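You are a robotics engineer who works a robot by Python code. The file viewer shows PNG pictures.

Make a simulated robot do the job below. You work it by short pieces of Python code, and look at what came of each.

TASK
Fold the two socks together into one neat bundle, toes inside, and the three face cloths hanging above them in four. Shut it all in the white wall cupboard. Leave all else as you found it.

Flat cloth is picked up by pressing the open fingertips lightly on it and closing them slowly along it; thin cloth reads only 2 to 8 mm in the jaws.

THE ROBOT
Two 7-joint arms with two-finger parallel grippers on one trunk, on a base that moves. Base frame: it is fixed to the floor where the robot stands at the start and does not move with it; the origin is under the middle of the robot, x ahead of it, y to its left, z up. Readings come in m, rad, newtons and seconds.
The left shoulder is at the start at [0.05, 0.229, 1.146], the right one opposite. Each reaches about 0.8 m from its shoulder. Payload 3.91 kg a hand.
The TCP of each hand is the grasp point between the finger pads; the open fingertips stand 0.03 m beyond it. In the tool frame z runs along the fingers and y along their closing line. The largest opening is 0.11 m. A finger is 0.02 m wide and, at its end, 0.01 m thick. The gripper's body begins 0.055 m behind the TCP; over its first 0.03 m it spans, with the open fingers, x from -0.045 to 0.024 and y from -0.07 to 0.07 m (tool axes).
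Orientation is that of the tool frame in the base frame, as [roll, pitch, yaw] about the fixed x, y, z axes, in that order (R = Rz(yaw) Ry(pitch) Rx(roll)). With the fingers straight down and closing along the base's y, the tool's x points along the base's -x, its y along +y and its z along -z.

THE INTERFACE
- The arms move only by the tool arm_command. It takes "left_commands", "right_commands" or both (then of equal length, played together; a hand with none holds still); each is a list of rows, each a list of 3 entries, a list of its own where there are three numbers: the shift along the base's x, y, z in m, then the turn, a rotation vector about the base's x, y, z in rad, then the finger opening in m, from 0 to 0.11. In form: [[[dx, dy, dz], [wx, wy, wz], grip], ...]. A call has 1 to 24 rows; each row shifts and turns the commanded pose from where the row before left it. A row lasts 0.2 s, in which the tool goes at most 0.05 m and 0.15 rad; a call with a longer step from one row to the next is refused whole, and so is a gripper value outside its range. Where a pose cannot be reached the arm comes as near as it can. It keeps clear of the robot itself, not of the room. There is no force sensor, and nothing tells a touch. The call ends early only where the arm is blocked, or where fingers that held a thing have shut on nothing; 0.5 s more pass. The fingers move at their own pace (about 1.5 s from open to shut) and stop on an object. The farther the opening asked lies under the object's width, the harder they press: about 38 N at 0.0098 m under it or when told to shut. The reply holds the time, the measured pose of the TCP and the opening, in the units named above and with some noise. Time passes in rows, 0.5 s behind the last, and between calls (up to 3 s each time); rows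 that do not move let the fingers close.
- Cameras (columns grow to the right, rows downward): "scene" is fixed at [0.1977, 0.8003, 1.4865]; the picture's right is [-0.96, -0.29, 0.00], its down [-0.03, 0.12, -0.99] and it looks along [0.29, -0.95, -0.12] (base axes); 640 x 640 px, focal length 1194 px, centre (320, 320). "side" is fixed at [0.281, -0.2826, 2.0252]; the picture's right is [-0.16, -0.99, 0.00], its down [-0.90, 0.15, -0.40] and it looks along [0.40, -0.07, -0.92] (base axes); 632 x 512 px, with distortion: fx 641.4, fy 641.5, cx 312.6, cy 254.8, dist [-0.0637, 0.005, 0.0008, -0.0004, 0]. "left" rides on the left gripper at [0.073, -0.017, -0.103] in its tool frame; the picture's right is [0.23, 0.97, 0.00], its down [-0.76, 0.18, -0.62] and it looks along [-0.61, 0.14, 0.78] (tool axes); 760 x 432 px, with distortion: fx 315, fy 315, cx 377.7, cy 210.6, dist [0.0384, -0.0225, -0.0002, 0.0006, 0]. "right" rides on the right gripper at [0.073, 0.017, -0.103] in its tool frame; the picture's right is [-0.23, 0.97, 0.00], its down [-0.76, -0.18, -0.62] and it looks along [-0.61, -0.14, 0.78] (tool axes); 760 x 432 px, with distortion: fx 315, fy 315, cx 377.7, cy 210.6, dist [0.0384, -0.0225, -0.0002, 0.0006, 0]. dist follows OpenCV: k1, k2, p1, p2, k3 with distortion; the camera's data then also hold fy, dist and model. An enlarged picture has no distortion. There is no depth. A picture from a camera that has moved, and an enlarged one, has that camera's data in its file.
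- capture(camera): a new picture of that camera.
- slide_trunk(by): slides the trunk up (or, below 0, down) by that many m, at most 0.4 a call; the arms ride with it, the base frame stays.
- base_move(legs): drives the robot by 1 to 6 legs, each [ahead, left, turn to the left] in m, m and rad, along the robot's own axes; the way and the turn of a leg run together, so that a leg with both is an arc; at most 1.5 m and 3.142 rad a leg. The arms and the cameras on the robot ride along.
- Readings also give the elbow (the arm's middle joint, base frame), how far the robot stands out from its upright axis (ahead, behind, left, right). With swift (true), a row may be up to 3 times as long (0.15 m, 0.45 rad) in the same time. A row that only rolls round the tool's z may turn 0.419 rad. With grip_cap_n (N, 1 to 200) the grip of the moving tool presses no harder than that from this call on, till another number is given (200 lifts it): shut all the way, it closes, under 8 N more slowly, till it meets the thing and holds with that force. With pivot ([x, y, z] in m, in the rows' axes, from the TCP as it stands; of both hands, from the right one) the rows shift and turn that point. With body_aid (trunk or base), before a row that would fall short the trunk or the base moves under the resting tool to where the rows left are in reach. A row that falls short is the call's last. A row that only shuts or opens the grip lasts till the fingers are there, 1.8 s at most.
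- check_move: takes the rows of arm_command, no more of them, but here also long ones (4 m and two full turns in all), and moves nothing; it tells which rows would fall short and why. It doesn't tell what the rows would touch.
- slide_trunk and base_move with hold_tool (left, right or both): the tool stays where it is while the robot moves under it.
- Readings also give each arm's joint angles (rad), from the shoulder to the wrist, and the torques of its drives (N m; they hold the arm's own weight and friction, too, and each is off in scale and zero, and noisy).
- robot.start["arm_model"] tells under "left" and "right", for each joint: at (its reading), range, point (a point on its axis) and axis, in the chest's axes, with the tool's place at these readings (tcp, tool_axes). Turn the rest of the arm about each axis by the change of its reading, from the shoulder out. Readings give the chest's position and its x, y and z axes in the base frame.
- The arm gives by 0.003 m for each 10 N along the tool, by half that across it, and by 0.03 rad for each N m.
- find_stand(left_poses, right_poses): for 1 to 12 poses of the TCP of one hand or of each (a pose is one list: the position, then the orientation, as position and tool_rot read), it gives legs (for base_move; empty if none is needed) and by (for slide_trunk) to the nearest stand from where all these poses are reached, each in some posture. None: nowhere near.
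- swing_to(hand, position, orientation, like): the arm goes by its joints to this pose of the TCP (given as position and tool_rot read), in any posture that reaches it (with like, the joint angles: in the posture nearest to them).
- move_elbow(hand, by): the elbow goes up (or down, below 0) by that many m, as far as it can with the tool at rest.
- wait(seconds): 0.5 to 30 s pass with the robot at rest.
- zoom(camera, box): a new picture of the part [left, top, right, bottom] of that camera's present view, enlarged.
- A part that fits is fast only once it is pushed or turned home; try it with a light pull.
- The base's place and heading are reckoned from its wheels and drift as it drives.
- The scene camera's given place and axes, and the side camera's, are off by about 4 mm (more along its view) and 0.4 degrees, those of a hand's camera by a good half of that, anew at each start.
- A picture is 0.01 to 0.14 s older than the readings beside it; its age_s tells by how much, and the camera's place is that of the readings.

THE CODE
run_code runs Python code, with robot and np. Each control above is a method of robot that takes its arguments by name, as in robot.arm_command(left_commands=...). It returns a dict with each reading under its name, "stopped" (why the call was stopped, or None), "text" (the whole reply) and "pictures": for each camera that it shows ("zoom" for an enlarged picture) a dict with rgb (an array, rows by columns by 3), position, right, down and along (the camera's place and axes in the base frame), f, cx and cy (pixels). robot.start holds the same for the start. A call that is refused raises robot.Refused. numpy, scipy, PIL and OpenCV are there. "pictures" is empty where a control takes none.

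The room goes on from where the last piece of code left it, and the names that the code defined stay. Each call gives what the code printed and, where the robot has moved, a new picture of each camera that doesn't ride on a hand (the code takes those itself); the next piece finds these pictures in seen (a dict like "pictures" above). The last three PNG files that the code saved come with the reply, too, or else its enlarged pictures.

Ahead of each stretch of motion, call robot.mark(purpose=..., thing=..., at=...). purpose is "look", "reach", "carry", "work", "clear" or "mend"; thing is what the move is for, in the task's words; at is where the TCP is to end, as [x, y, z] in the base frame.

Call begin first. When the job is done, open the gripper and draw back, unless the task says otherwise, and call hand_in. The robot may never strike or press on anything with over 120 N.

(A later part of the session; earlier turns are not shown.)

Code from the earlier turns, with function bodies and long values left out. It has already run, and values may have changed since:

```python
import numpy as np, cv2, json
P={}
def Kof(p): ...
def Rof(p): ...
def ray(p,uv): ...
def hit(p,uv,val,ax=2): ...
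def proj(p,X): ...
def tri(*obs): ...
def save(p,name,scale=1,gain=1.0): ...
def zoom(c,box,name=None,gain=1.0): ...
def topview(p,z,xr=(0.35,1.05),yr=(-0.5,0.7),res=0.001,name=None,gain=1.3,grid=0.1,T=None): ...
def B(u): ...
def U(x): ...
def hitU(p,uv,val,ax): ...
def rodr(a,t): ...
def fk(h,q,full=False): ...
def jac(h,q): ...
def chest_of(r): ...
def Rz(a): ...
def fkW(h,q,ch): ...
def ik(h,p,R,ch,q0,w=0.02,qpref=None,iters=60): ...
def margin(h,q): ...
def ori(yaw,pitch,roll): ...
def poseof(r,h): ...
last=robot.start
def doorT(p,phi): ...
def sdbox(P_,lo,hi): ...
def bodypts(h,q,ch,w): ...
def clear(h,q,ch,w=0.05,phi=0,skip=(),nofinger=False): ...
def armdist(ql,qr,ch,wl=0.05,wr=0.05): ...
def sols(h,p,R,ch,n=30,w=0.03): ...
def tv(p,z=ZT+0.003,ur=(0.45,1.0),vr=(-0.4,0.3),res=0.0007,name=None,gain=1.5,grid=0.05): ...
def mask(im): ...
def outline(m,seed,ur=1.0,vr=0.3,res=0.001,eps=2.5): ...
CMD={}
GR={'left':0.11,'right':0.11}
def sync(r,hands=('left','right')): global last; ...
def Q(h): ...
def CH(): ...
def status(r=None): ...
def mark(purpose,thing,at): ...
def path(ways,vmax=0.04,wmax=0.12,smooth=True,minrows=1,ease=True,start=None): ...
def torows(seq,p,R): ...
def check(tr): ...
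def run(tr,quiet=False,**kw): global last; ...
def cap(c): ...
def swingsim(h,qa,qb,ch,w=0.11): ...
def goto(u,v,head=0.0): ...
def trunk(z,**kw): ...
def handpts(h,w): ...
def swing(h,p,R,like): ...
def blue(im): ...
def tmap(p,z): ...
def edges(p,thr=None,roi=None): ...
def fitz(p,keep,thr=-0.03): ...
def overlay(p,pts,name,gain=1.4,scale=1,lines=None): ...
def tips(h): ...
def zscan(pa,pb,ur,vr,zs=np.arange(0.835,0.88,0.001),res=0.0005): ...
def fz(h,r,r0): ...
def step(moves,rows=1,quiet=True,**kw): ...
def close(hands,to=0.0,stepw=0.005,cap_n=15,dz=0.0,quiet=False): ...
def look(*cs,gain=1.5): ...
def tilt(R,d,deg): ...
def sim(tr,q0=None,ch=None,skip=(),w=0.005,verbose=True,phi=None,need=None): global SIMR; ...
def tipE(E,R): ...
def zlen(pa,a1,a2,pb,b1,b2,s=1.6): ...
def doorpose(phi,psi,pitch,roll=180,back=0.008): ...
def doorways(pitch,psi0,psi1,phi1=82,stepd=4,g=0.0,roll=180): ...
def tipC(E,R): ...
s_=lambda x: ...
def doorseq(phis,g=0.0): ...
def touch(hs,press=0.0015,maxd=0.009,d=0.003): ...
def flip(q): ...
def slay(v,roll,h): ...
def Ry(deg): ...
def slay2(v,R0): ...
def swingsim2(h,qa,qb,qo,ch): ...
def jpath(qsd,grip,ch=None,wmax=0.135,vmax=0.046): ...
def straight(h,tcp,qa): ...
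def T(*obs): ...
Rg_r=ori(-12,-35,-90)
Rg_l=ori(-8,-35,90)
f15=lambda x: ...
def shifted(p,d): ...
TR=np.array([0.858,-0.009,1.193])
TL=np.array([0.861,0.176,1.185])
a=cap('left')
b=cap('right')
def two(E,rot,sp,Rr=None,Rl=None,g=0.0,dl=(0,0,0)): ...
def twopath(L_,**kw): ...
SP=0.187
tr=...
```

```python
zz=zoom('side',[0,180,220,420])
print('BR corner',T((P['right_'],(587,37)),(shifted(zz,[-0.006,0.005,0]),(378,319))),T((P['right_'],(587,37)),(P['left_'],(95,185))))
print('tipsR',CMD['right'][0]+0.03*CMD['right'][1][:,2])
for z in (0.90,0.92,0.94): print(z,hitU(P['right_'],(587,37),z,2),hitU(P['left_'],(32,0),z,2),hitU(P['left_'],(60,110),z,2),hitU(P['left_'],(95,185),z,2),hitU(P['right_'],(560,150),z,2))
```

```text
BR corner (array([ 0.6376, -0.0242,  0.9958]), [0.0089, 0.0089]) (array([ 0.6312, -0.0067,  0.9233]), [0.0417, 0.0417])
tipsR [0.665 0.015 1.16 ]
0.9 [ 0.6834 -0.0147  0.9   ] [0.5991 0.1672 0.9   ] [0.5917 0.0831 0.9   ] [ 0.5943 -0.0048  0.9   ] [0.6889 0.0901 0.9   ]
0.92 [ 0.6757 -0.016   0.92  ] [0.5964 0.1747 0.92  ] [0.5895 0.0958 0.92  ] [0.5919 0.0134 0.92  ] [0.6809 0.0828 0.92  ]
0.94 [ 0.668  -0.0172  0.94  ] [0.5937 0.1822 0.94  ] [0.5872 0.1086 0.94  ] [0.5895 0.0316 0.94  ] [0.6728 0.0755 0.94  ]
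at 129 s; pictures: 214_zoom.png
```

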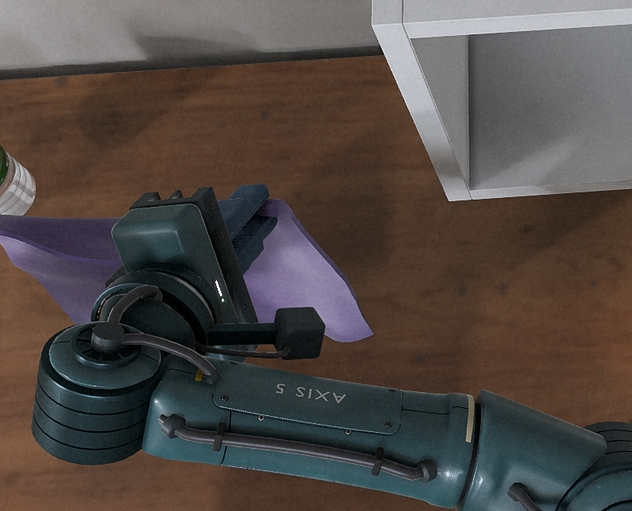

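```python
tr=twopath([two([0.635,0.013,1.112],78,SP),two([0.655,0.012,1.078],79,SP+0.002),two([0.725,0.012,1.05],80,SP+0.002),two([0.785,0.012,0.985],80,SP+0.002)],vmax=0.02); sim(tr,need=0.01)
mark('work','purple face cloth',tr['right'][-1][0]); run(tr); look('left','right',gain=1.3); zz=zoom('side',[0,200,220,420],'z3.png',1.4)
```

```text
sim right 14 rows err 0.0 margin 0.16 clear (0.044, 'cleft:cam', 13) dq 0.08 q [ 1.79  0.47 -1.59  1.57  0.97 -1.46 -0.5 ] elb [ 0.48 -0.21  1.11]
 sim left 14 rows err 0.0 margin 0.21 clear (0.089, 'bottle:body', 13) dq 0.07 q [ 1.58  0.42 -1.31  1.56  0.93 -1.37 -0.43] elb [0.49 0.48 1.06]
 arms (0.078, 'body-body', 0)
t 132.6 stopped None chest [0.149 0.142 1.049] -0.0
  left [0.7636 0.2044 1.0058] cmd-meas [0.0002 0.0001 0.0002] [0.003 0.    0.   ] w 0.0034 q [ 1.59  0.42 -1.32  1.56  0.94 -1.36 -0.42] elb [0.49 0.48 1.06] tau [13.34, -0.17, 9.77, -0.25, -0.46, 0.27, 0.07]
  right [0.7636 0.0172 1.0058] cmd-meas [ 0.0002 -0.0001 -0.0001] [0.002 0.001 0.   ] w 0.0101 q [ 1.84  0.46 -1.66  1.57  1.01 -1.42 -0.47] elb [ 0.48 -0.21  1.12] tau [14.15, -0.81, 8.52, -1.29, -0.67, 0.12, 0.04]
at 133 s; pictures: scene, side, left1.png, right1.png, z3.png
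```

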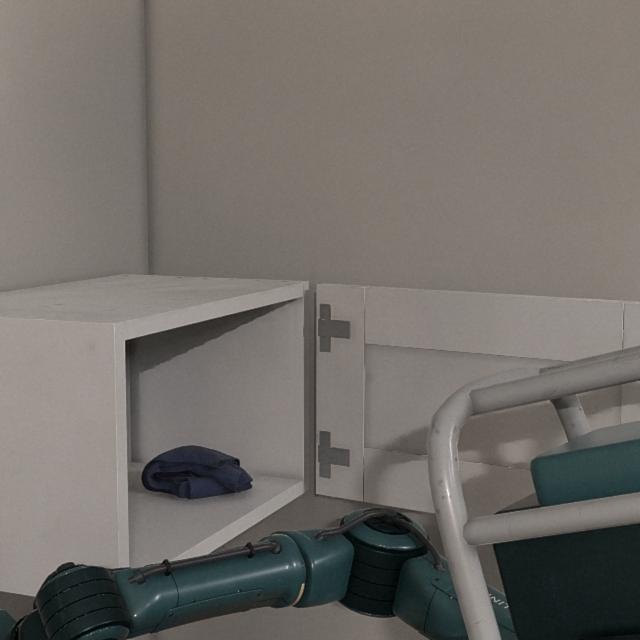

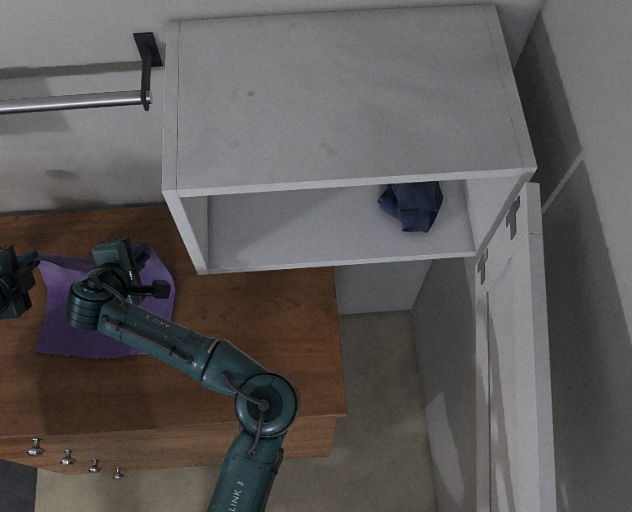

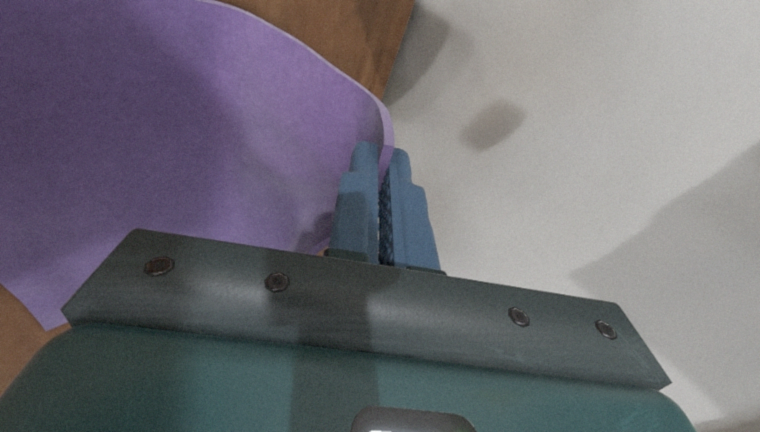

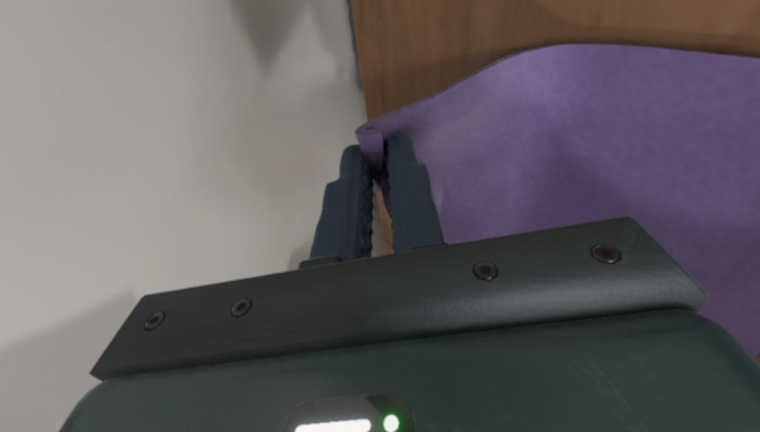

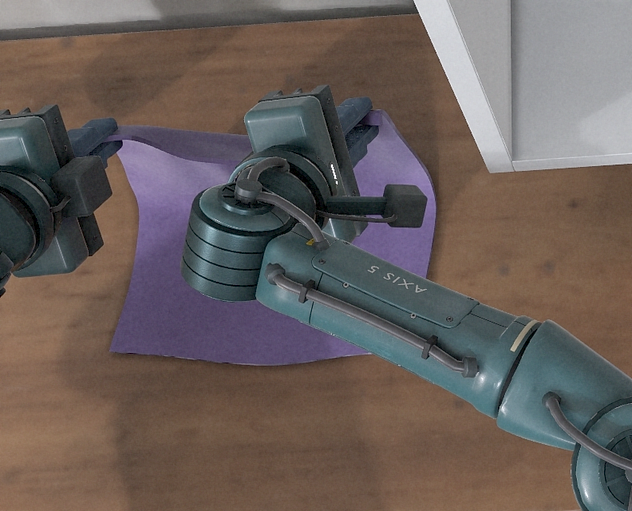

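```python
ZT=0.859
def SD(p): return shifted(p,[-0.005,0,0])
for x in [(111,352),(180,358),(250,366),(310,362),(370,353),(436,215),(428,275),(139,205)]: print(x,hitU(SD(zz),x,ZT+0.004,2))
print('R corner by left cam',hitU(P['left_'],(47,331),ZT+0.004,2),'R edge by right cam',hitU(P['right_'],(750,58),ZT+0.004,2),hitU(P['right_'],(650,48),ZT+0.004,2),'L edge by left',hitU(P['left_'],(200,0),ZT+0.006,2))
print('free edge by left',hitU(P['left_'],(0,285),ZT+0.004,2),'by right',hitU(P['right_'],(757,355),ZT+0.004,2))
```

```text
(111, 352) [0.6482 0.239  0.863 ]
(180, 358) [0.639  0.1827 0.863 ]
(250, 366) [0.628  0.1256 0.863 ]
(310, 362) [0.6277 0.0773 0.863 ]
(370, 353) [0.6315 0.0291 0.863 ]
(436, 215) [ 0.7472 -0.0232  0.863 ]
(428, 275) [ 0.6945 -0.0171  0.863 ]
(139, 205) [0.7753 0.228  0.863 ]
R corner by left cam [ 0.6288 -0.0162  0.863 ] R edge by right cam [ 0.677 -0.014  0.863] [ 0.7133 -0.0189  0.863 ] L edge by left [0.757  0.2207 0.865 ]
free edge by left [0.6273 0.0536 0.863 ] by right [0.628  0.1357 0.863 ]
at 133 s; pictures: none, as the robot has not moved
```

```python
tr=twopath([two([0.755,0.008,0.972],80,0.202),two([0.715,0.006,0.945],81,0.209),two([0.68,0.006,0.915],82,0.210)],vmax=0.016); sim(tr,need=0.01)
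mark('work','purple face cloth',[0.63,0.01,0.90]); run(tr); look('left','right',gain=1.3); zz=zoom('side',[0,230,200,410],'z3.png',1.4)
```

```text
sim right 9 rows err 0.0 margin 0.46 clear (0.046, 'cleft:cam', 0) dq 0.07 q [ 1.78  0.61 -1.72  2.03  0.93 -1.55 -0.17] elb [ 0.46 -0.25  1.1 ]
 sim left 9 rows err 0.0 margin 0.48 clear (0.071, 'dresser:body', 8) dq 0.08 q [ 1.47  0.6  -1.38  2.03  0.84 -1.47 -0.14] elb [0.46 0.53 1.03]
 arms (0.084, 'body-body', 0)
t 135.0 stopped None chest [0.149 0.142 1.05 ] -0.0
  left [0.6595 0.2193 0.9367] cmd-meas [0.0001 0.0002 0.    ] [0.003 0.001 0.002] w 0.0034 q [ 1.45  0.6  -1.36  2.03  0.83 -1.48 -0.15] elb [0.46 0.53 1.02] tau [11.38, 0.82, 9.38, -1.3, -0.63, -0.26, -0.03]
  right [0.6585 0.0124 0.9369] cmd-meas [ 0.0011 -0.0013 -0.0005] [-0.     0.002 -0.003] w 0.0101 q [ 1.77  0.6  -1.72  2.03  0.93 -1.55 -0.17] elb [ 0.46 -0.25  1.1 ] tau [11.81, 0.45, 7.43, -1.71, -0.69, -0.71, 0.01]
at 135 s; pictures: scene, side, left1.png, right1.png, z3.png
```

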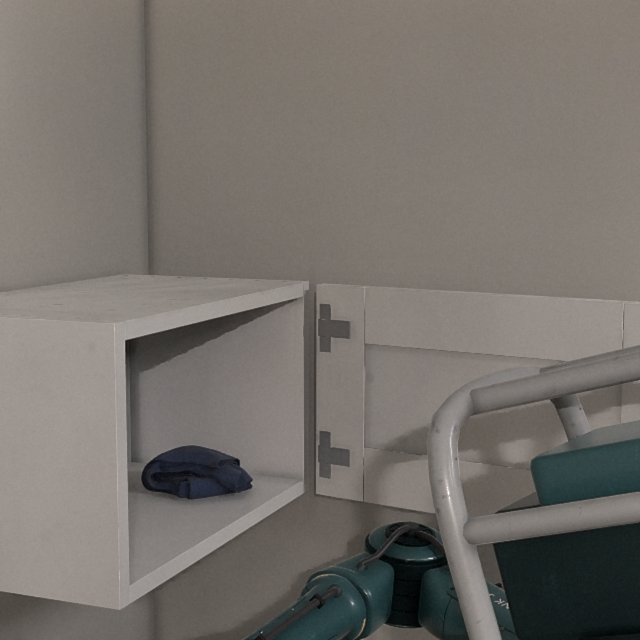

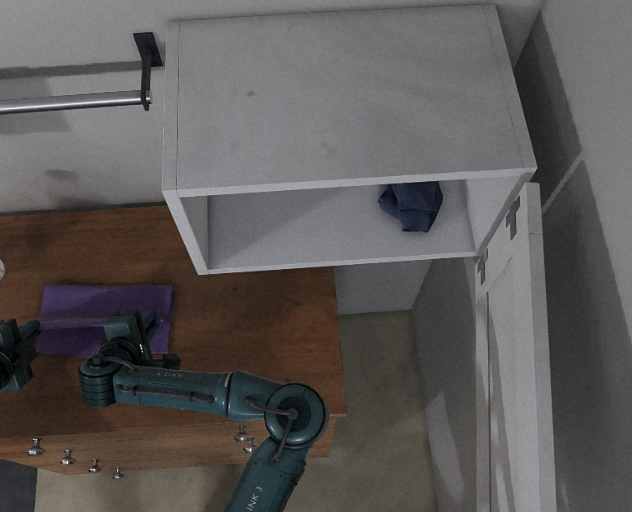

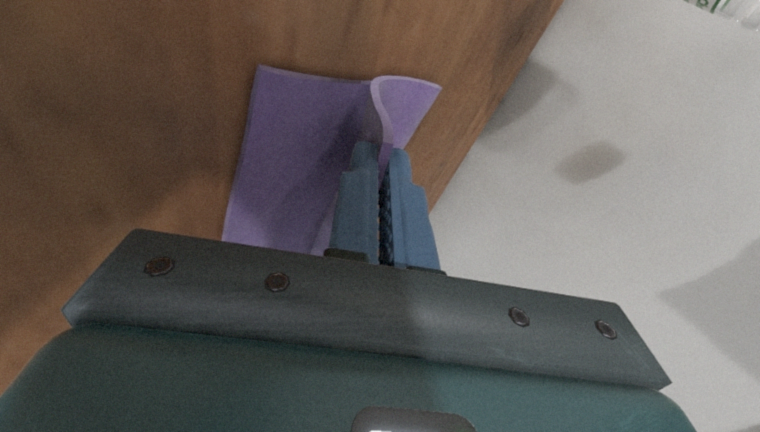

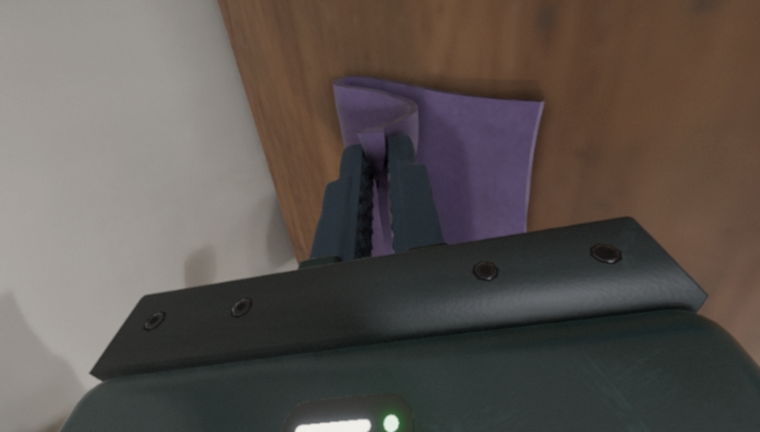

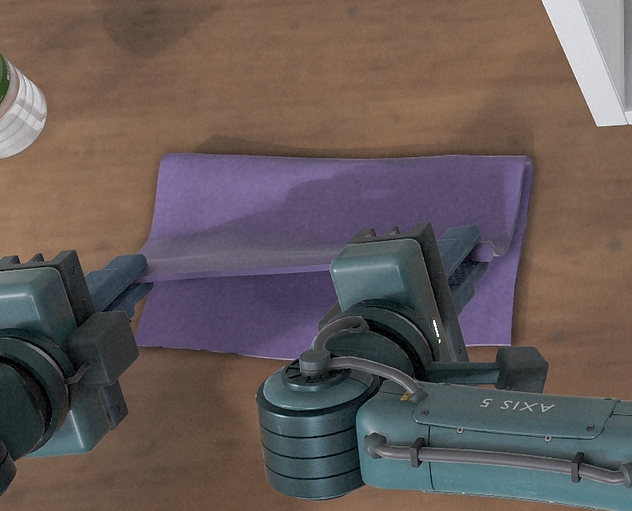

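```python
cL=hitU(P['left_'],(258,66),ZT+0.003,2); cR=hitU(P['right_'],(543,101),ZT+0.005,2); print('corners',cL,cR)
print('edge L',hitU(P['left_'],(224,238),ZT+0.003,2),'edge R',hitU(P['right_'],(527,230),ZT+0.005,2))
print('fold',hitU(SD(zz),(163,154),ZT+0.012,2),hitU(SD(zz),(350,158),ZT+0.012,2),hitU(SD(zz),(531,157),ZT+0.012,2))
print('free',hitU(SD(zz),(137,345),ZT+0.003,2),hitU(SD(zz),(280,358),ZT+0.003,2),hitU(SD(zz),(511,344),ZT+0.003,2))
# where the held corners sit in the tool frames
for h,x in (('left',(384,146)),('right',(360,135)),('right',(385,132))):
    p=P[h+'_']; o,d=ray(p,x); tp,R=poseof(last,h); o=R.T@(U(o)-tp); d=R.T@U(d)
    print(h,[(o+d*(xx-o[0])/d[0]).round(4) for xx in(0.016,0.02,0.024)])
```

```text
corners [0.6452 0.2353 0.862 ] [ 0.6257 -0.0115  0.864 ]
edge L [0.6276 0.1243 0.862 ] edge R [0.6244 0.0542 0.864 ]
fold [0.7808 0.2294 0.871 ] [0.7681 0.1005 0.871 ] [ 0.7594 -0.024   0.871 ]
free [0.6486 0.2378 0.862 ] [0.6325 0.1423 0.862 ] [ 0.6304 -0.0104  0.862 ]
left [array([ 0.016 , -0.0019,  0.0138]), array([ 0.02  , -0.003 ,  0.0056]), array([ 0.024 , -0.0041, -0.0025])]
right [array([ 0.016 , -0.0038,  0.0258]), array([ 0.02  , -0.0024,  0.0168]), array([ 0.024 , -0.0009,  0.0078])]
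right [array([0.016 , 0.0073, 0.0232]), array([0.02  , 0.008 , 0.0144]), array([0.024 , 0.0087, 0.0056])]
at 135 s; pictures: none, as the robot has not moved
```

```python
a,b=two([0.648,0.009,0.884],83,0.208,dl=(0.013,0,-0.004))
tr=twopath([(a,b)],vmax=0.012); sim(tr,need=0.01); run(tr,quiet=True)
def letgo(hs,g=0.022,back=0.035,rows=3):
    tr={}
    for h in hs:
        p,R=CMD[h]; n=R[:,1]*np.sign(R[2,1]); w=last[h+'_gripper_width']; p1=p+n*(g-w)/2
        d=R[:,2]*[1,1,0]; d/=np.linalg.norm(d)
        tr[h]=[(p1,R,g),(p1,R,g)]+[(p1-d*back*(i+1)/rows+[0,0,0.001*i],R,g) for i in range(rows)]
    return tr
mark('clear','purple face cloth',a[0]+[-0.035,0,0.01]); tr=letgo(['left','right']); sim(tr,need=0.01); run(tr); look('left','right',gain=1.3); zz=zoom('side',[0,230,200,410],'z3.png',1.4)
```

```text
sim right 5 rows err 0.0 margin 0.38 clear (0.035, 'dresser:body', 4) dq 0.03 q [ 1.73  0.61 -1.76  2.13  0.89 -1.59 -0.07] elb [ 0.46 -0.25  1.09]
 sim left 5 rows err 0.0 margin 0.42 clear (0.037, 'dresser:body', 4) dq 0.02 q [ 1.4   0.62 -1.41  2.09  0.76 -1.47 -0.09] elb [0.46 0.54 1.01]
 arms (0.1, 'body-body', 3)
 sim left 5 rows err 0.0 margin 0.31 clear (0.044, 'dresser:body', 0) dq 0.04 q [ 1.4   0.66 -1.39  2.2   0.78 -1.53 -0.05] elb [0.45 0.54 1.01]
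 sim right 5 rows err 0.0 margin 0.3 clear (0.039, 'dresser:body', 0) dq 0.04 q [ 1.73  0.58 -1.73  2.22  0.91 -1.67  0.01] elb [ 0.47 -0.24  1.09]
 arms (0.097, 'body-body', 4)
t 137.8 stopped None chest [0.149 0.142 1.05 ] -0.0
  left [0.6136 0.2278 0.9104] cmd-meas [-0.0002 -0.0007 -0.0002] [ 0.004  0.004 -0.003] w 0.0223 q [ 1.39  0.66 -1.38  2.2   0.77 -1.53 -0.05] elb [0.45 0.54 1.01] tau [10.76, -0.17, 9.52, 0.11, -0.42, 0.11, 0.02]
  right [0.5982 0.0237 0.9127] cmd-meas [ 0.0004 -0.0002 -0.001 ] [0.001 0.004 0.002] w 0.022 q [ 1.73  0.58 -1.73  2.22  0.91 -1.68  0.  ] elb [ 0.47 -0.24  1.09] tau [11.37, -1.12, 7.92, -0.86, -0.53, -0.22, -0.04]
at 138 s; pictures: scene, side, left1.png, right1.png, z3.png
```

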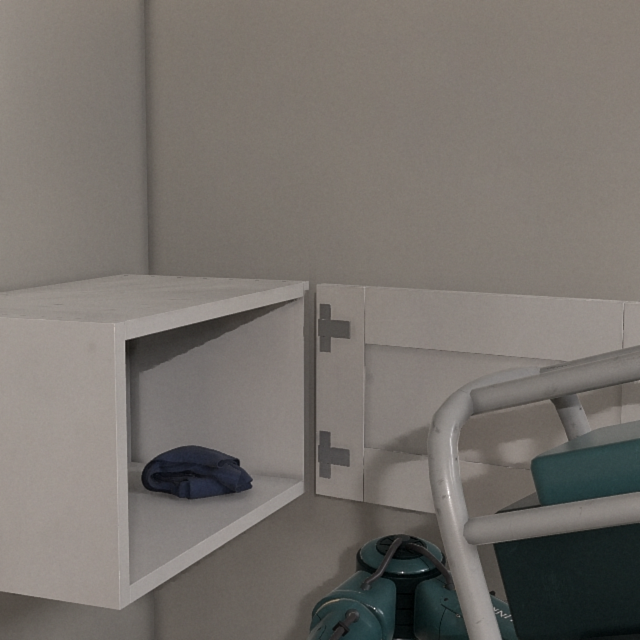

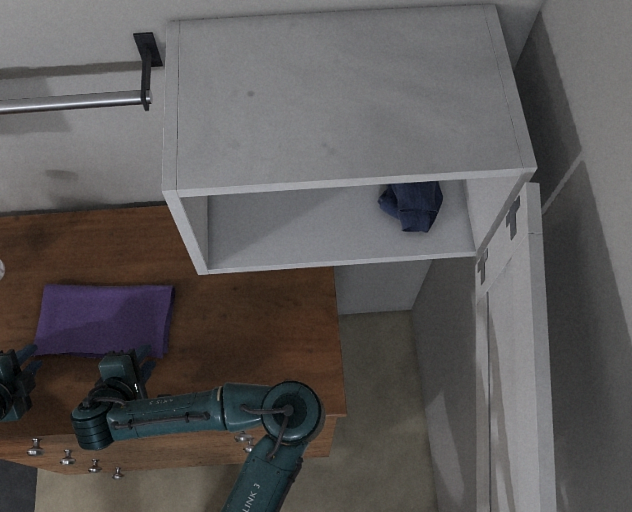

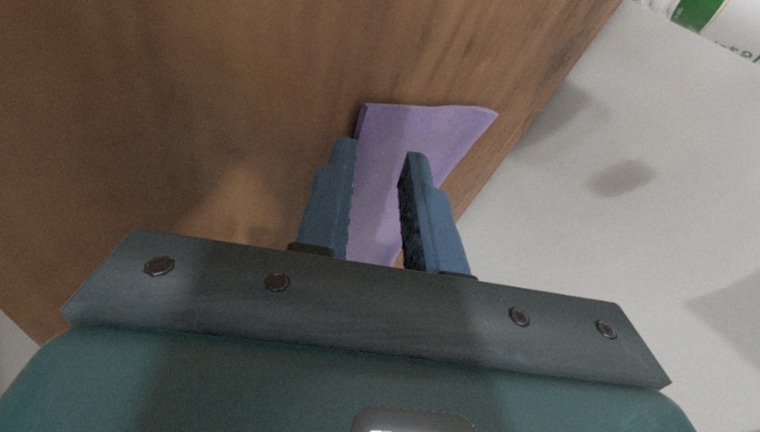

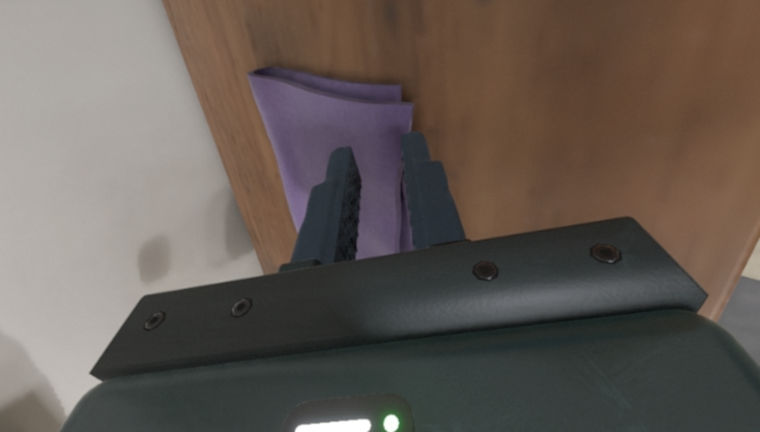

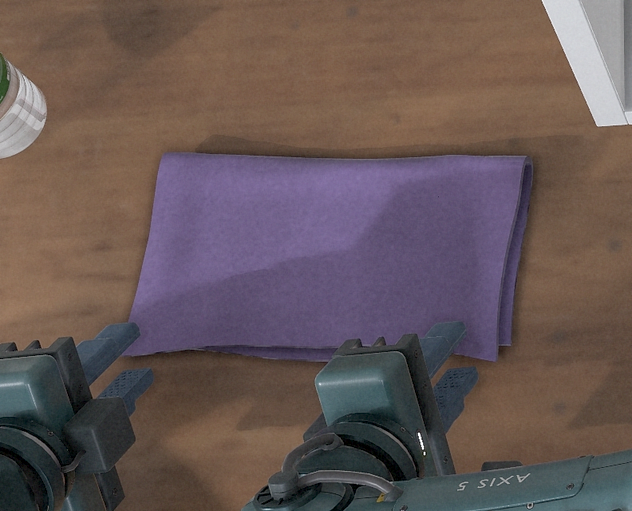

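```python
cs=[hitU(SD(zz),x,z,2) for x,z in (((163,154),ZT+0.01),((531,157),ZT+0.01),((124,357),ZT+0.007),((137,345),ZT+0.003),((497,360),ZT+0.007),((511,344),ZT+0.003))]
print(np.array(cs))
C=(cs[0]+cs[1]+(cs[2]+cs[3])/2+(cs[4]+cs[5])/2)/4; ax=(cs[0]-cs[1])+((cs[2]+cs[3])-(cs[4]+cs[5]))/2; yaw=-np.degrees(np.arctan2(ax[0],ax[1])); print(C,yaw)
Rv=ori(yaw,90,0); Cr=C+[0,0.004,0]
ways={'right':[([0.615,0.04,0.97],ori(-5,62,-65),0.04),([0.67,0.09,0.98],ori(yaw,82,-20),0.05),([Cr[0],Cr[1],0.935],Rv,0.05)],
      'left':[([0.61,0.28,0.96],ori(-8,42,90),0.03),([0.62,0.335,1.0],ori(-10,34,90),0.04),([0.625,0.35,1.02],ori(-12,30,90),0.05)]}
tr=path(ways,vmax=0.04,wmax=0.135); sim(tr,need=0.015)
mark('reach','purple face cloth',[Cr[0],Cr[1],0.897]); run(tr); look('left','right',gain=1.3); tv(P['right_'],z=ZT+0.008,ur=(0.58,0.82),vr=(-0.06,0.28),res=0.0004,name='t1.png',grid=0.02);
```

```text
[[ 0.7817  0.2303  0.869 ]
 [ 0.7602 -0.0236  0.869 ]
 [ 0.6398  0.2439  0.866 ]
 [ 0.6486  0.2378  0.862 ]
 [ 0.6191 -0.0021  0.866 ]
 [ 0.6304 -0.0104  0.862 ]]
[0.7027 0.1103 0.8665] -4.663234946035033
 sim right 16 rows err 0.0 margin 0.24 clear (0.052, 'dresser:body', 0) dq 0.12 q [ 1.64  0.13 -1.43  1.05  1.56 -1.74  1.  ] elb [ 0.51 -0.11  1.07]
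 sim left 16 rows err 0.0 margin 0.16 clear (0.05, 'dresser:body', 0) dq 0.05 q [ 1.52  1.17 -1.25  2.35  0.87 -1.2  -0.51] elb [0.34 0.65 1.05]
 arms (0.102, 'body-body', 0)
t 141.5 stopped None chest [0.149 0.142 1.05 ] -0.0
  left [0.625  0.3504 1.0205] cmd-meas [-0.     -0.0004 -0.0005] [ 0.001 -0.004  0.   ] w 0.0482 q [ 1.52  1.17 -1.24  2.34  0.88 -1.2  -0.51] elb [0.34 0.65 1.05] tau [8.17, 0.69, 8.95, -1.56, -0.59, 0.35, -0.02]
  right [0.7022 0.1149 0.9356] cmd-meas [ 0.0005 -0.0006 -0.0006] [ 0.006  0.002 -0.001] w 0.0494 q [ 1.63  0.13 -1.41  1.05  1.54 -1.75  1.  ] elb [ 0.51 -0.11  1.07] tau [15.0, -0.22, 7.26, 0.77, -0.13, 0.05, 0.07]
at 141 s; pictures: scene, side, left1.png, right1.png, t1.png
```

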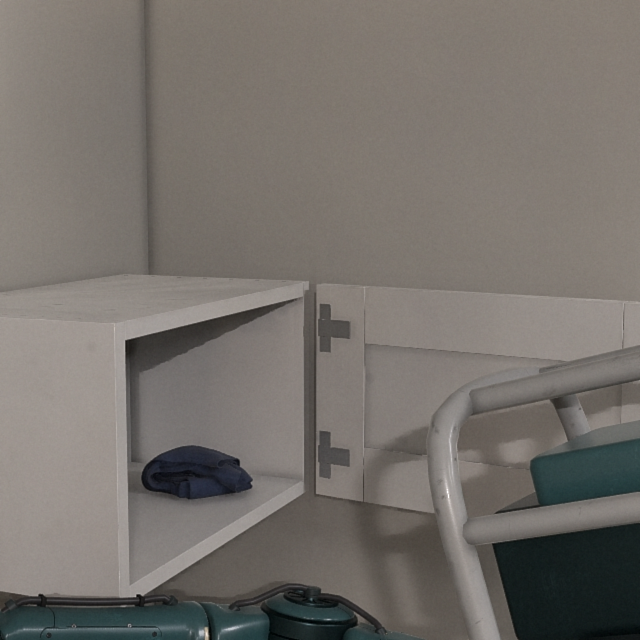

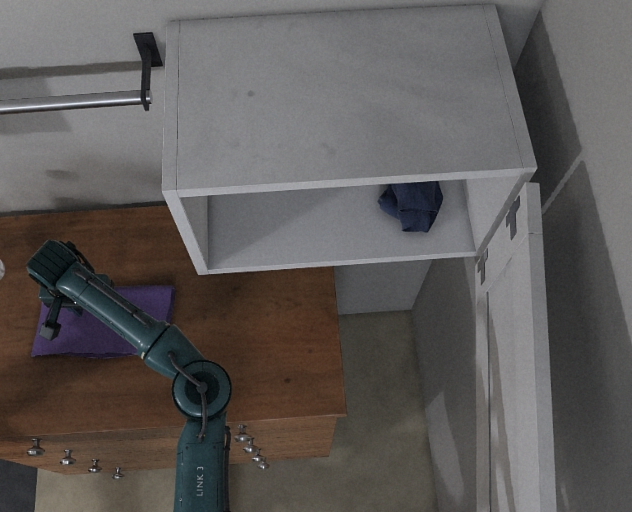

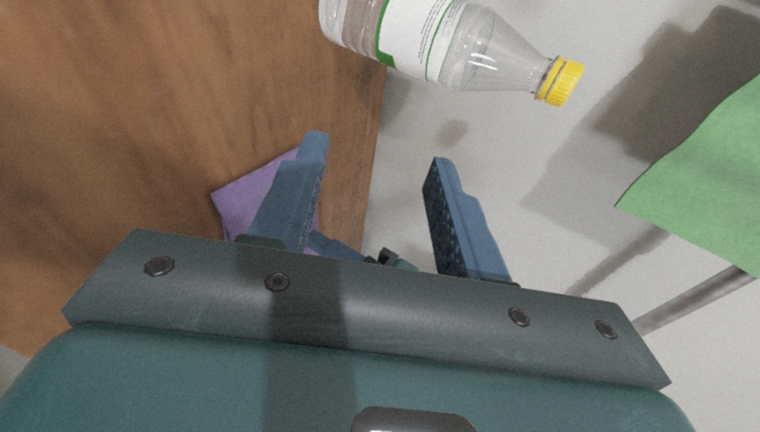

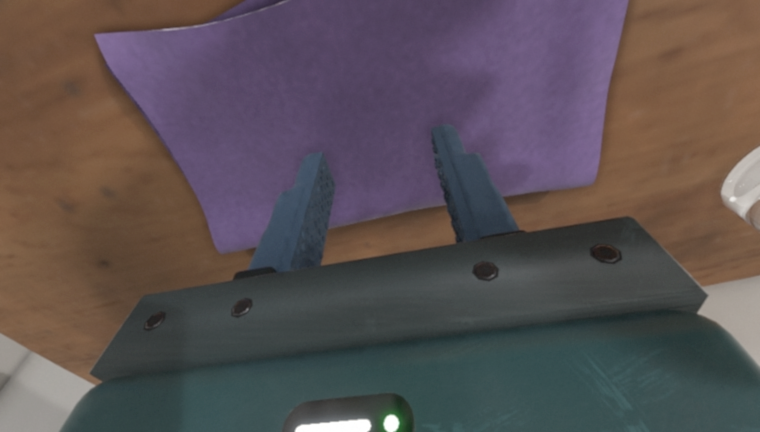

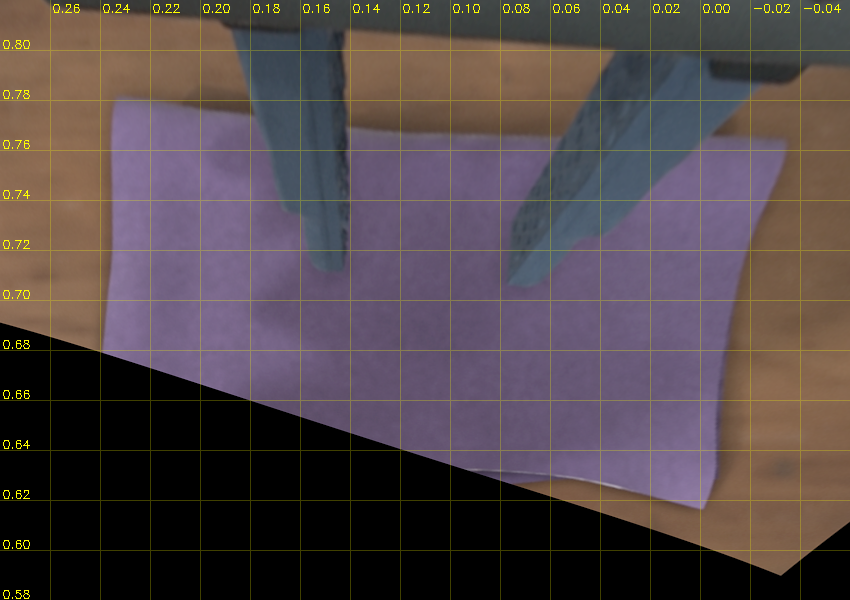

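```python
run(path({'right':[([0.70,0.113,0.902],Rv,0.05),([0.70,0.113,0.894],Rv,0.05)]},vmax=[0.018,0.006]),quiet=True)
touch(['right'],press=0.003)
mark('work','purple face cloth',[0.70,0.113,1.03])
close(['right'],cap_n=20); look('right',gain=1.3); zz=zoom('side',[0,230,200,410],'z3.png',1.4)
```

```text
contact {'right': (np.float64(0.8969), np.float64(0.0029))}
t 147.1 stopped None chest [0.149 0.142 1.05 ] -0.0
  left [0.6246 0.3503 1.0205] cmd-meas [ 0.0004 -0.0003 -0.0005] [ 0.001 -0.004  0.   ] w 0.0482 q [ 1.52  1.17 -1.24  2.34  0.87 -1.2  -0.51] elb [0.34 0.65 1.05] tau [8.2, 0.35, 8.97, -1.67, -0.59, 0.38, -0.05]
  right [0.6994 0.1139 0.8972] cmd-meas [ 0.0006 -0.0009 -0.0032] [-0.     0.005 -0.002] w 0.006 q [ 1.56  0.16 -1.42  1.11  1.49 -1.7   1.02] elb [ 0.51 -0.12  1.05] tau [12.49, -0.13, 4.83, 0.28, -0.19, -0.09, 0.0]
at 147 s; pictures: scene, side, right1.png, z3.png
```

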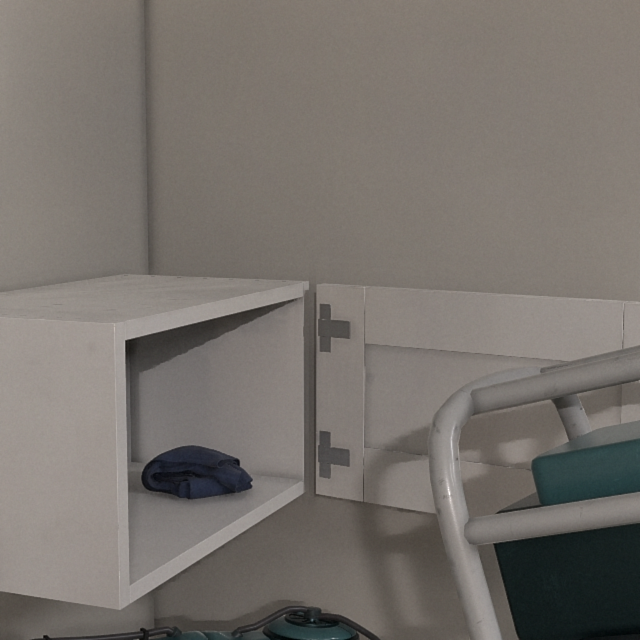

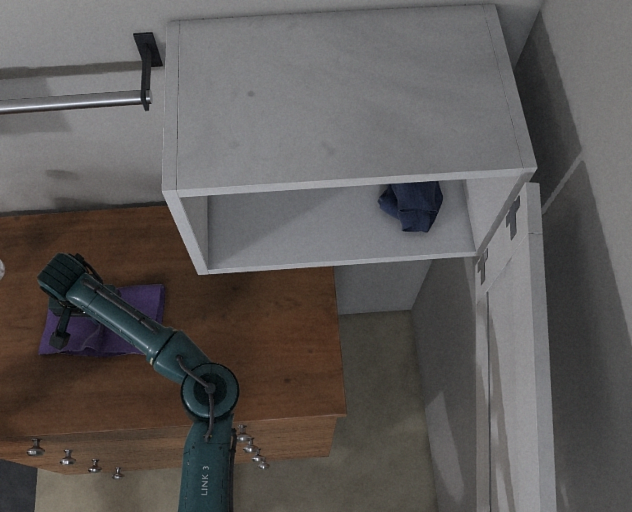

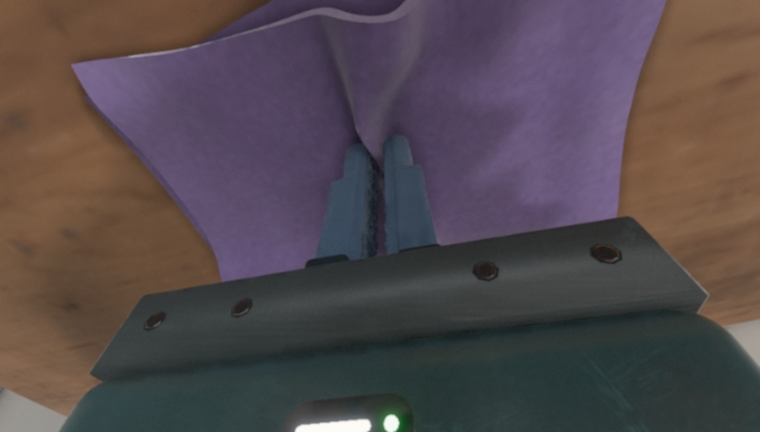

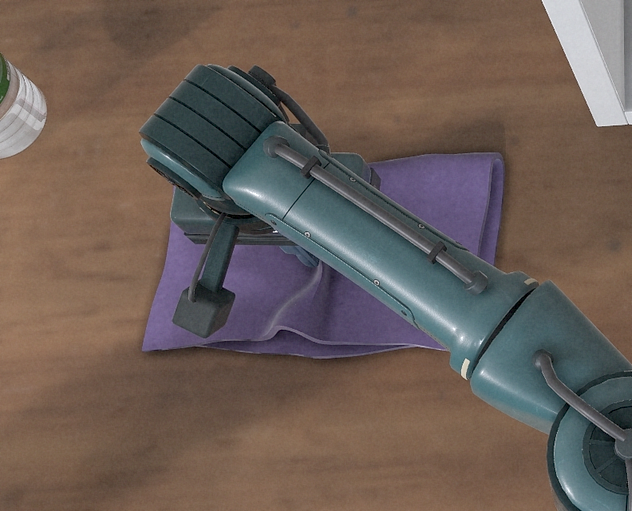

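```python
zoom('right',[200,0,540,200],'z1.png',1.6); zoom('side',[50,300,150,370],'z2.png',1.8); zoom('left',[190,120,420,290],'z3.png',1.6);
```

```text
at 147 s; pictures: z1.png, z2.png, z3.png
```

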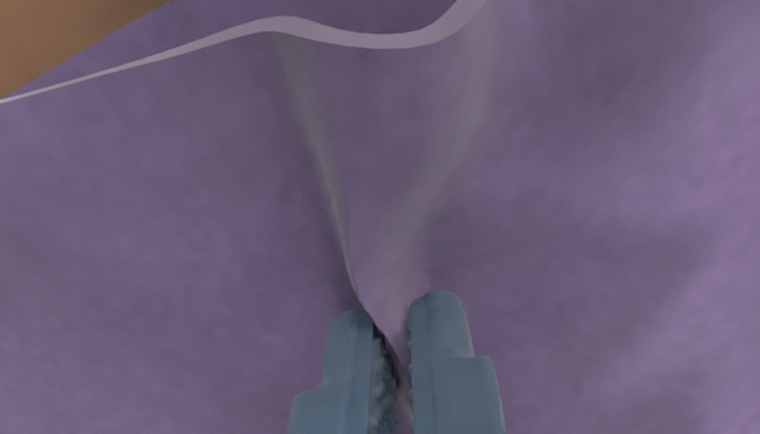

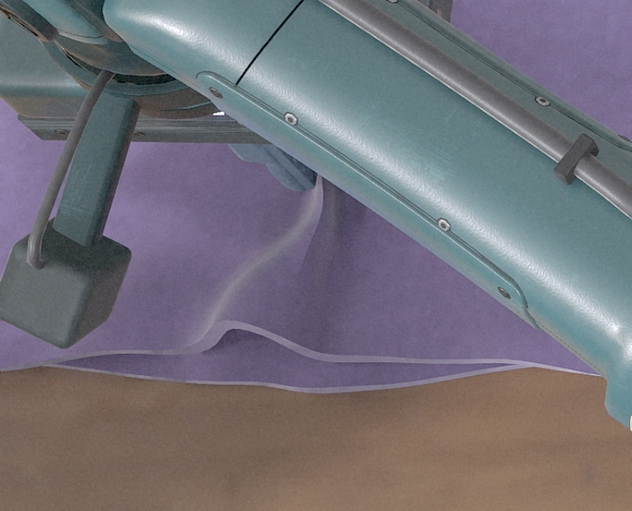

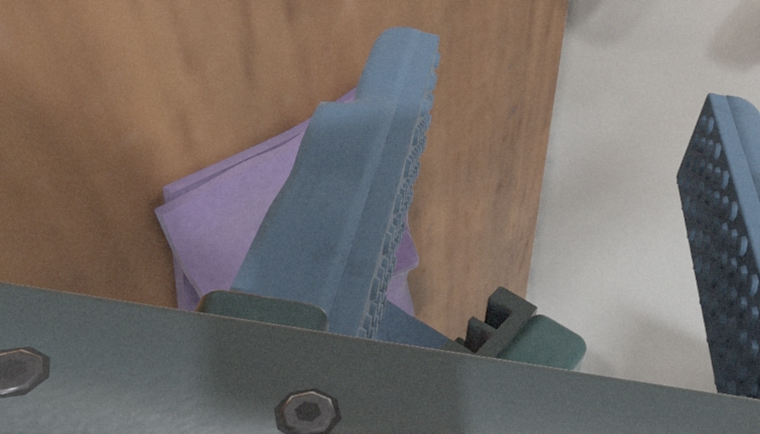

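```python
mark('mend','purple face cloth',[0.70,0.113,0.891])
p,R_=CMD['right']; p=p.copy()
seq=[(p+[0,0,0.001],R_,g) for g in (0.014,0.023,0.032,0.041,0.05)]+[(p+[0,0,0.011],R_,0.052),(p+[0,0,0.013],R_,0.07),(p+[0,0,0.013],R_,0.09),(p+[0,0,0.011],R_,0.09),(p+[0,0,0.003],R_,0.09),(p+[0,0,-0.004],R_,0.09)]
run({'right':seq}); look('right',gain=1.3); zz=zoom('side',[0,230,200,410],'z3.png',1.4)
```

```text
t 151.1 stopped None chest [0.148 0.142 1.048] -0.0
  left [0.6245 0.3501 1.0206] cmd-meas [ 0.0005 -0.0001 -0.0006] [ 0.002 -0.002  0.   ] w 0.0482 q [ 1.52  1.17 -1.24  2.34  0.88 -1.2  -0.51] elb [0.34 0.65 1.05] tau [7.68, 0.41, 8.88, -1.58, -0.56, 0.36, -0.05]
  right [0.6995 0.1135 0.8959] cmd-meas [ 0.0005 -0.0005 -0.0059] [ 0.004  0.009 -0.002] w 0.0893 q [ 1.58  0.16 -1.45  1.11  1.52 -1.68  1.03] elb [ 0.51 -0.12  1.05] tau [10.55, -0.69, 3.63, 0.55, 0.07, 0.11, 0.0]
at 151 s; pictures: scene, side, right1.png, z3.png
```

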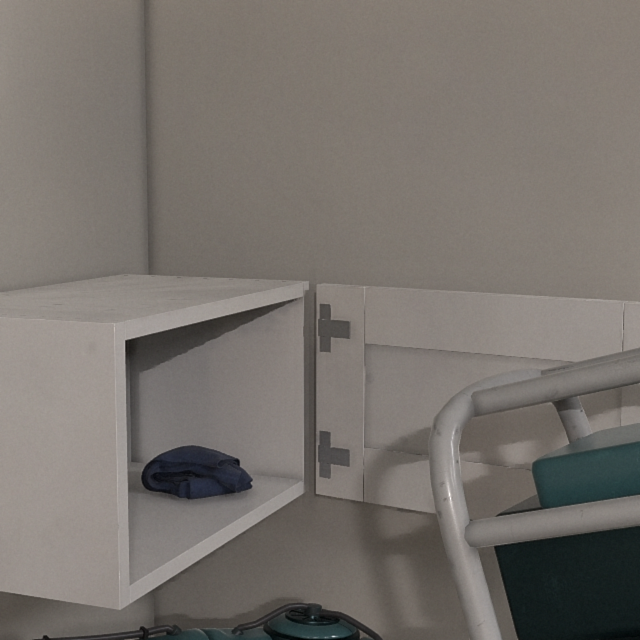

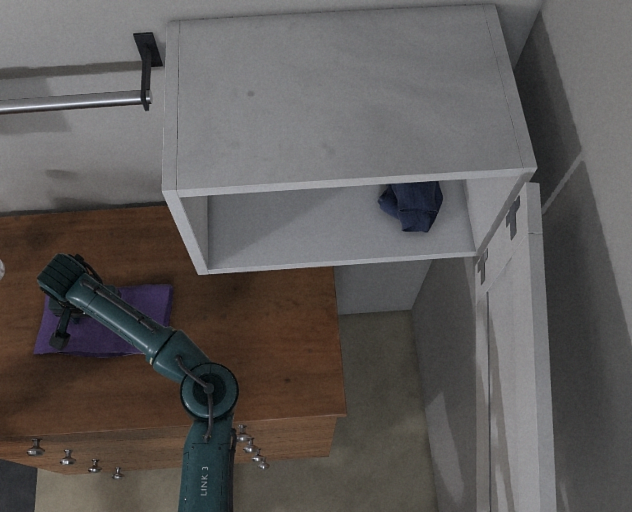

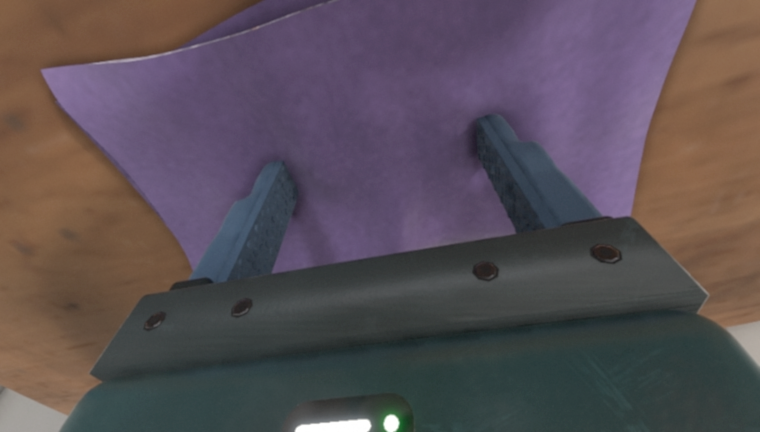

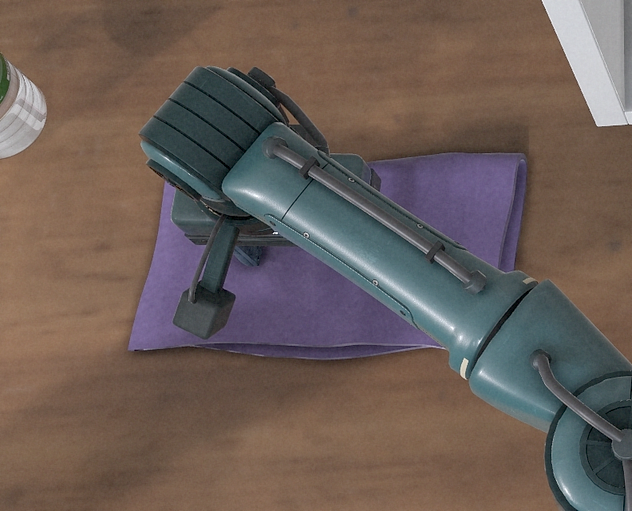

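```python
mark('work','purple face cloth',[0.70,0.113,0.891])
p,R_=CMD['right']
def tryrun(tr,**kw):
    try: return run(tr,**kw)
    except RuntimeError:
        sync(last,tuple(tr)); 
        for h in tr: GR[h]=last[h+'_gripper_width']
        return None
tryrun({'right':[(p,R_,g) for g in np.arange(0.085,0.029,-0.005)]},grip_cap_n=30); look('right',gain=1.3); zz=zoom('side',[0,230,200,410],'z3.png',1.4)
```

```text
t 156.1 stopped None chest [0.149 0.142 1.048] -0.0
  left [0.6246 0.3502 1.0207] cmd-meas [ 0.0004 -0.0002 -0.0007] [ 0.001 -0.004  0.   ] w 0.0482 q [ 1.52  1.17 -1.24  2.34  0.88 -1.2  -0.51] elb [0.34 0.65 1.05] tau [8.4, 0.26, 9.0, -1.41, -0.57, 0.33, -0.03]
  right [0.7001 0.1138 0.8962] cmd-meas [-0.0001 -0.0008 -0.0062] [ 0.004  0.004 -0.002] w 0.0308 q [ 1.58  0.15 -1.44  1.09  1.52 -1.69  1.02] elb [ 0.51 -0.11  1.05] tau [11.18, -0.88, 4.03, 0.7, -0.03, 0.11, 0.01]
at 156 s; pictures: scene, side, right1.png, z3.png
```

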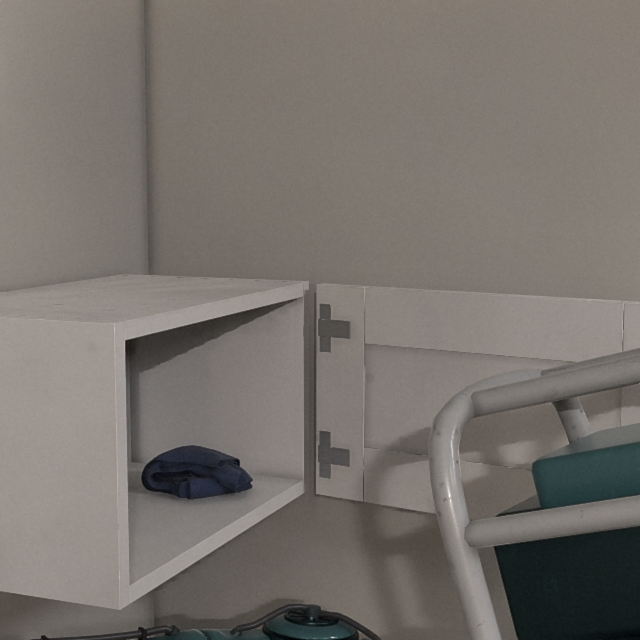

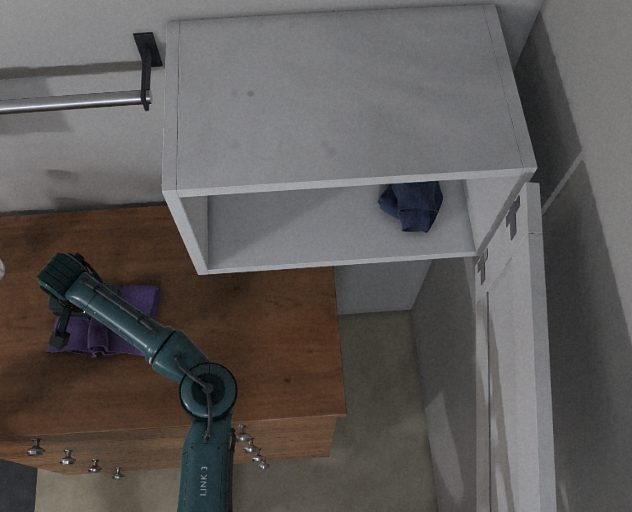

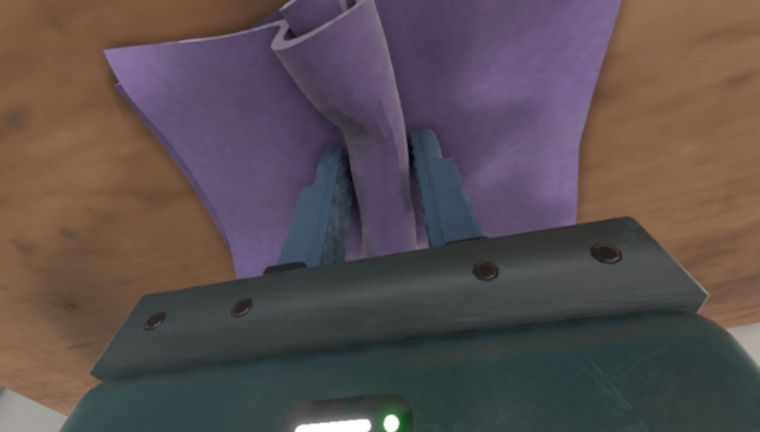

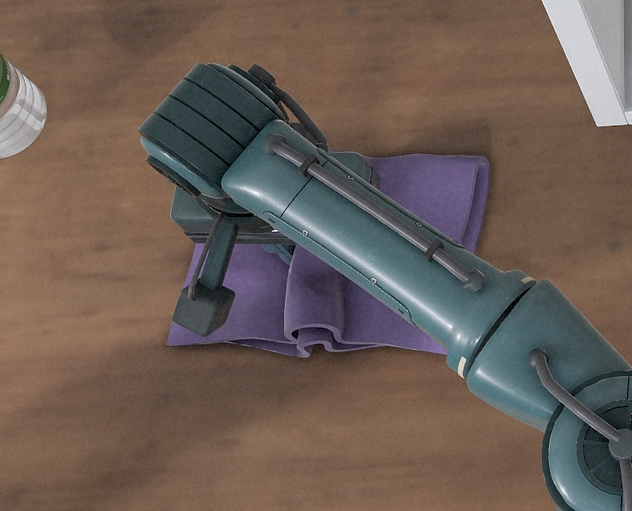

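```python
p,R_=CMD['right']
tryrun({'right':[(p+[0,0,0.002],R_,g) for g in (0.024,0.018,0.0,0.0)]},grip_cap_n=20); GR['right']=0.0
tr=path({'right':[([0.70,0.113,0.95],Rv,0),([0.695,0.108,1.02],Rv,0)]},vmax=0.022); sim(tr,need=0.015); run(tr)
look('right','left',gain=1.3); zz=zoom('side',[0,230,200,410],'z3.png',1.4)
```

```text
t 158.3 stopped None chest [0.149 0.142 1.048] -0.0
  left [0.6246 0.3502 1.0207] cmd-meas [ 0.0004 -0.0002 -0.0007] [ 0.001 -0.004  0.   ] w 0.0482 q [ 1.52  1.17 -1.24  2.34  0.88 -1.2  -0.51] elb [0.34 0.65 1.05] tau [8.06, 0.26, 8.68, -1.43, -0.61, 0.36, -0.04]
  right [0.6997 0.1126 0.8972] cmd-meas [ 0.0003  0.0004 -0.0052] [-0.003  0.004 -0.001] w 0.0127 q [ 1.58  0.16 -1.44  1.1   1.52 -1.69  1.02] elb [ 0.51 -0.12  1.05] tau [10.99, -1.26, 4.06, 0.55, 0.06, 0.12, -0.04]
 sim right 7 rows err 0.0 margin 0.13 clear (0.083, 'cleft:fore', 0) dq 0.04 q [ 1.79  0.11 -1.37  0.97  1.63 -1.88  0.98] elb [ 0.5  -0.1   1.12]
 arms (0.15, 'finger-body', 2)
t 160.2 stopped None chest [0.149 0.142 1.05 ] -0.0
  left [0.6252 0.3502 1.0202] cmd-meas [-0.0002 -0.0002 -0.0002] [ 0.001 -0.004  0.   ] w 0.0482 q [ 1.52  1.17 -1.24  2.34  0.88 -1.2  -0.51] elb [0.34 0.65 1.05] tau [8.65, 0.27, 8.93, -1.62, -0.6, 0.29, -0.06]
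  right [0.6949 0.1083 1.0213] cmd-meas [ 0.0001 -0.0003 -0.0013] [0.002 0.002 0.003] w 0.0106 q [ 1.8   0.11 -1.39  0.98  1.64 -1.87  0.98] elb [ 0.5  -0.1   1.12] tau [15.64, -0.45, 6.95, -0.41, -0.09, -0.09, 0.03]
at 161 s; pictures: scene, side, right1.png, left1.png, z3.png
```

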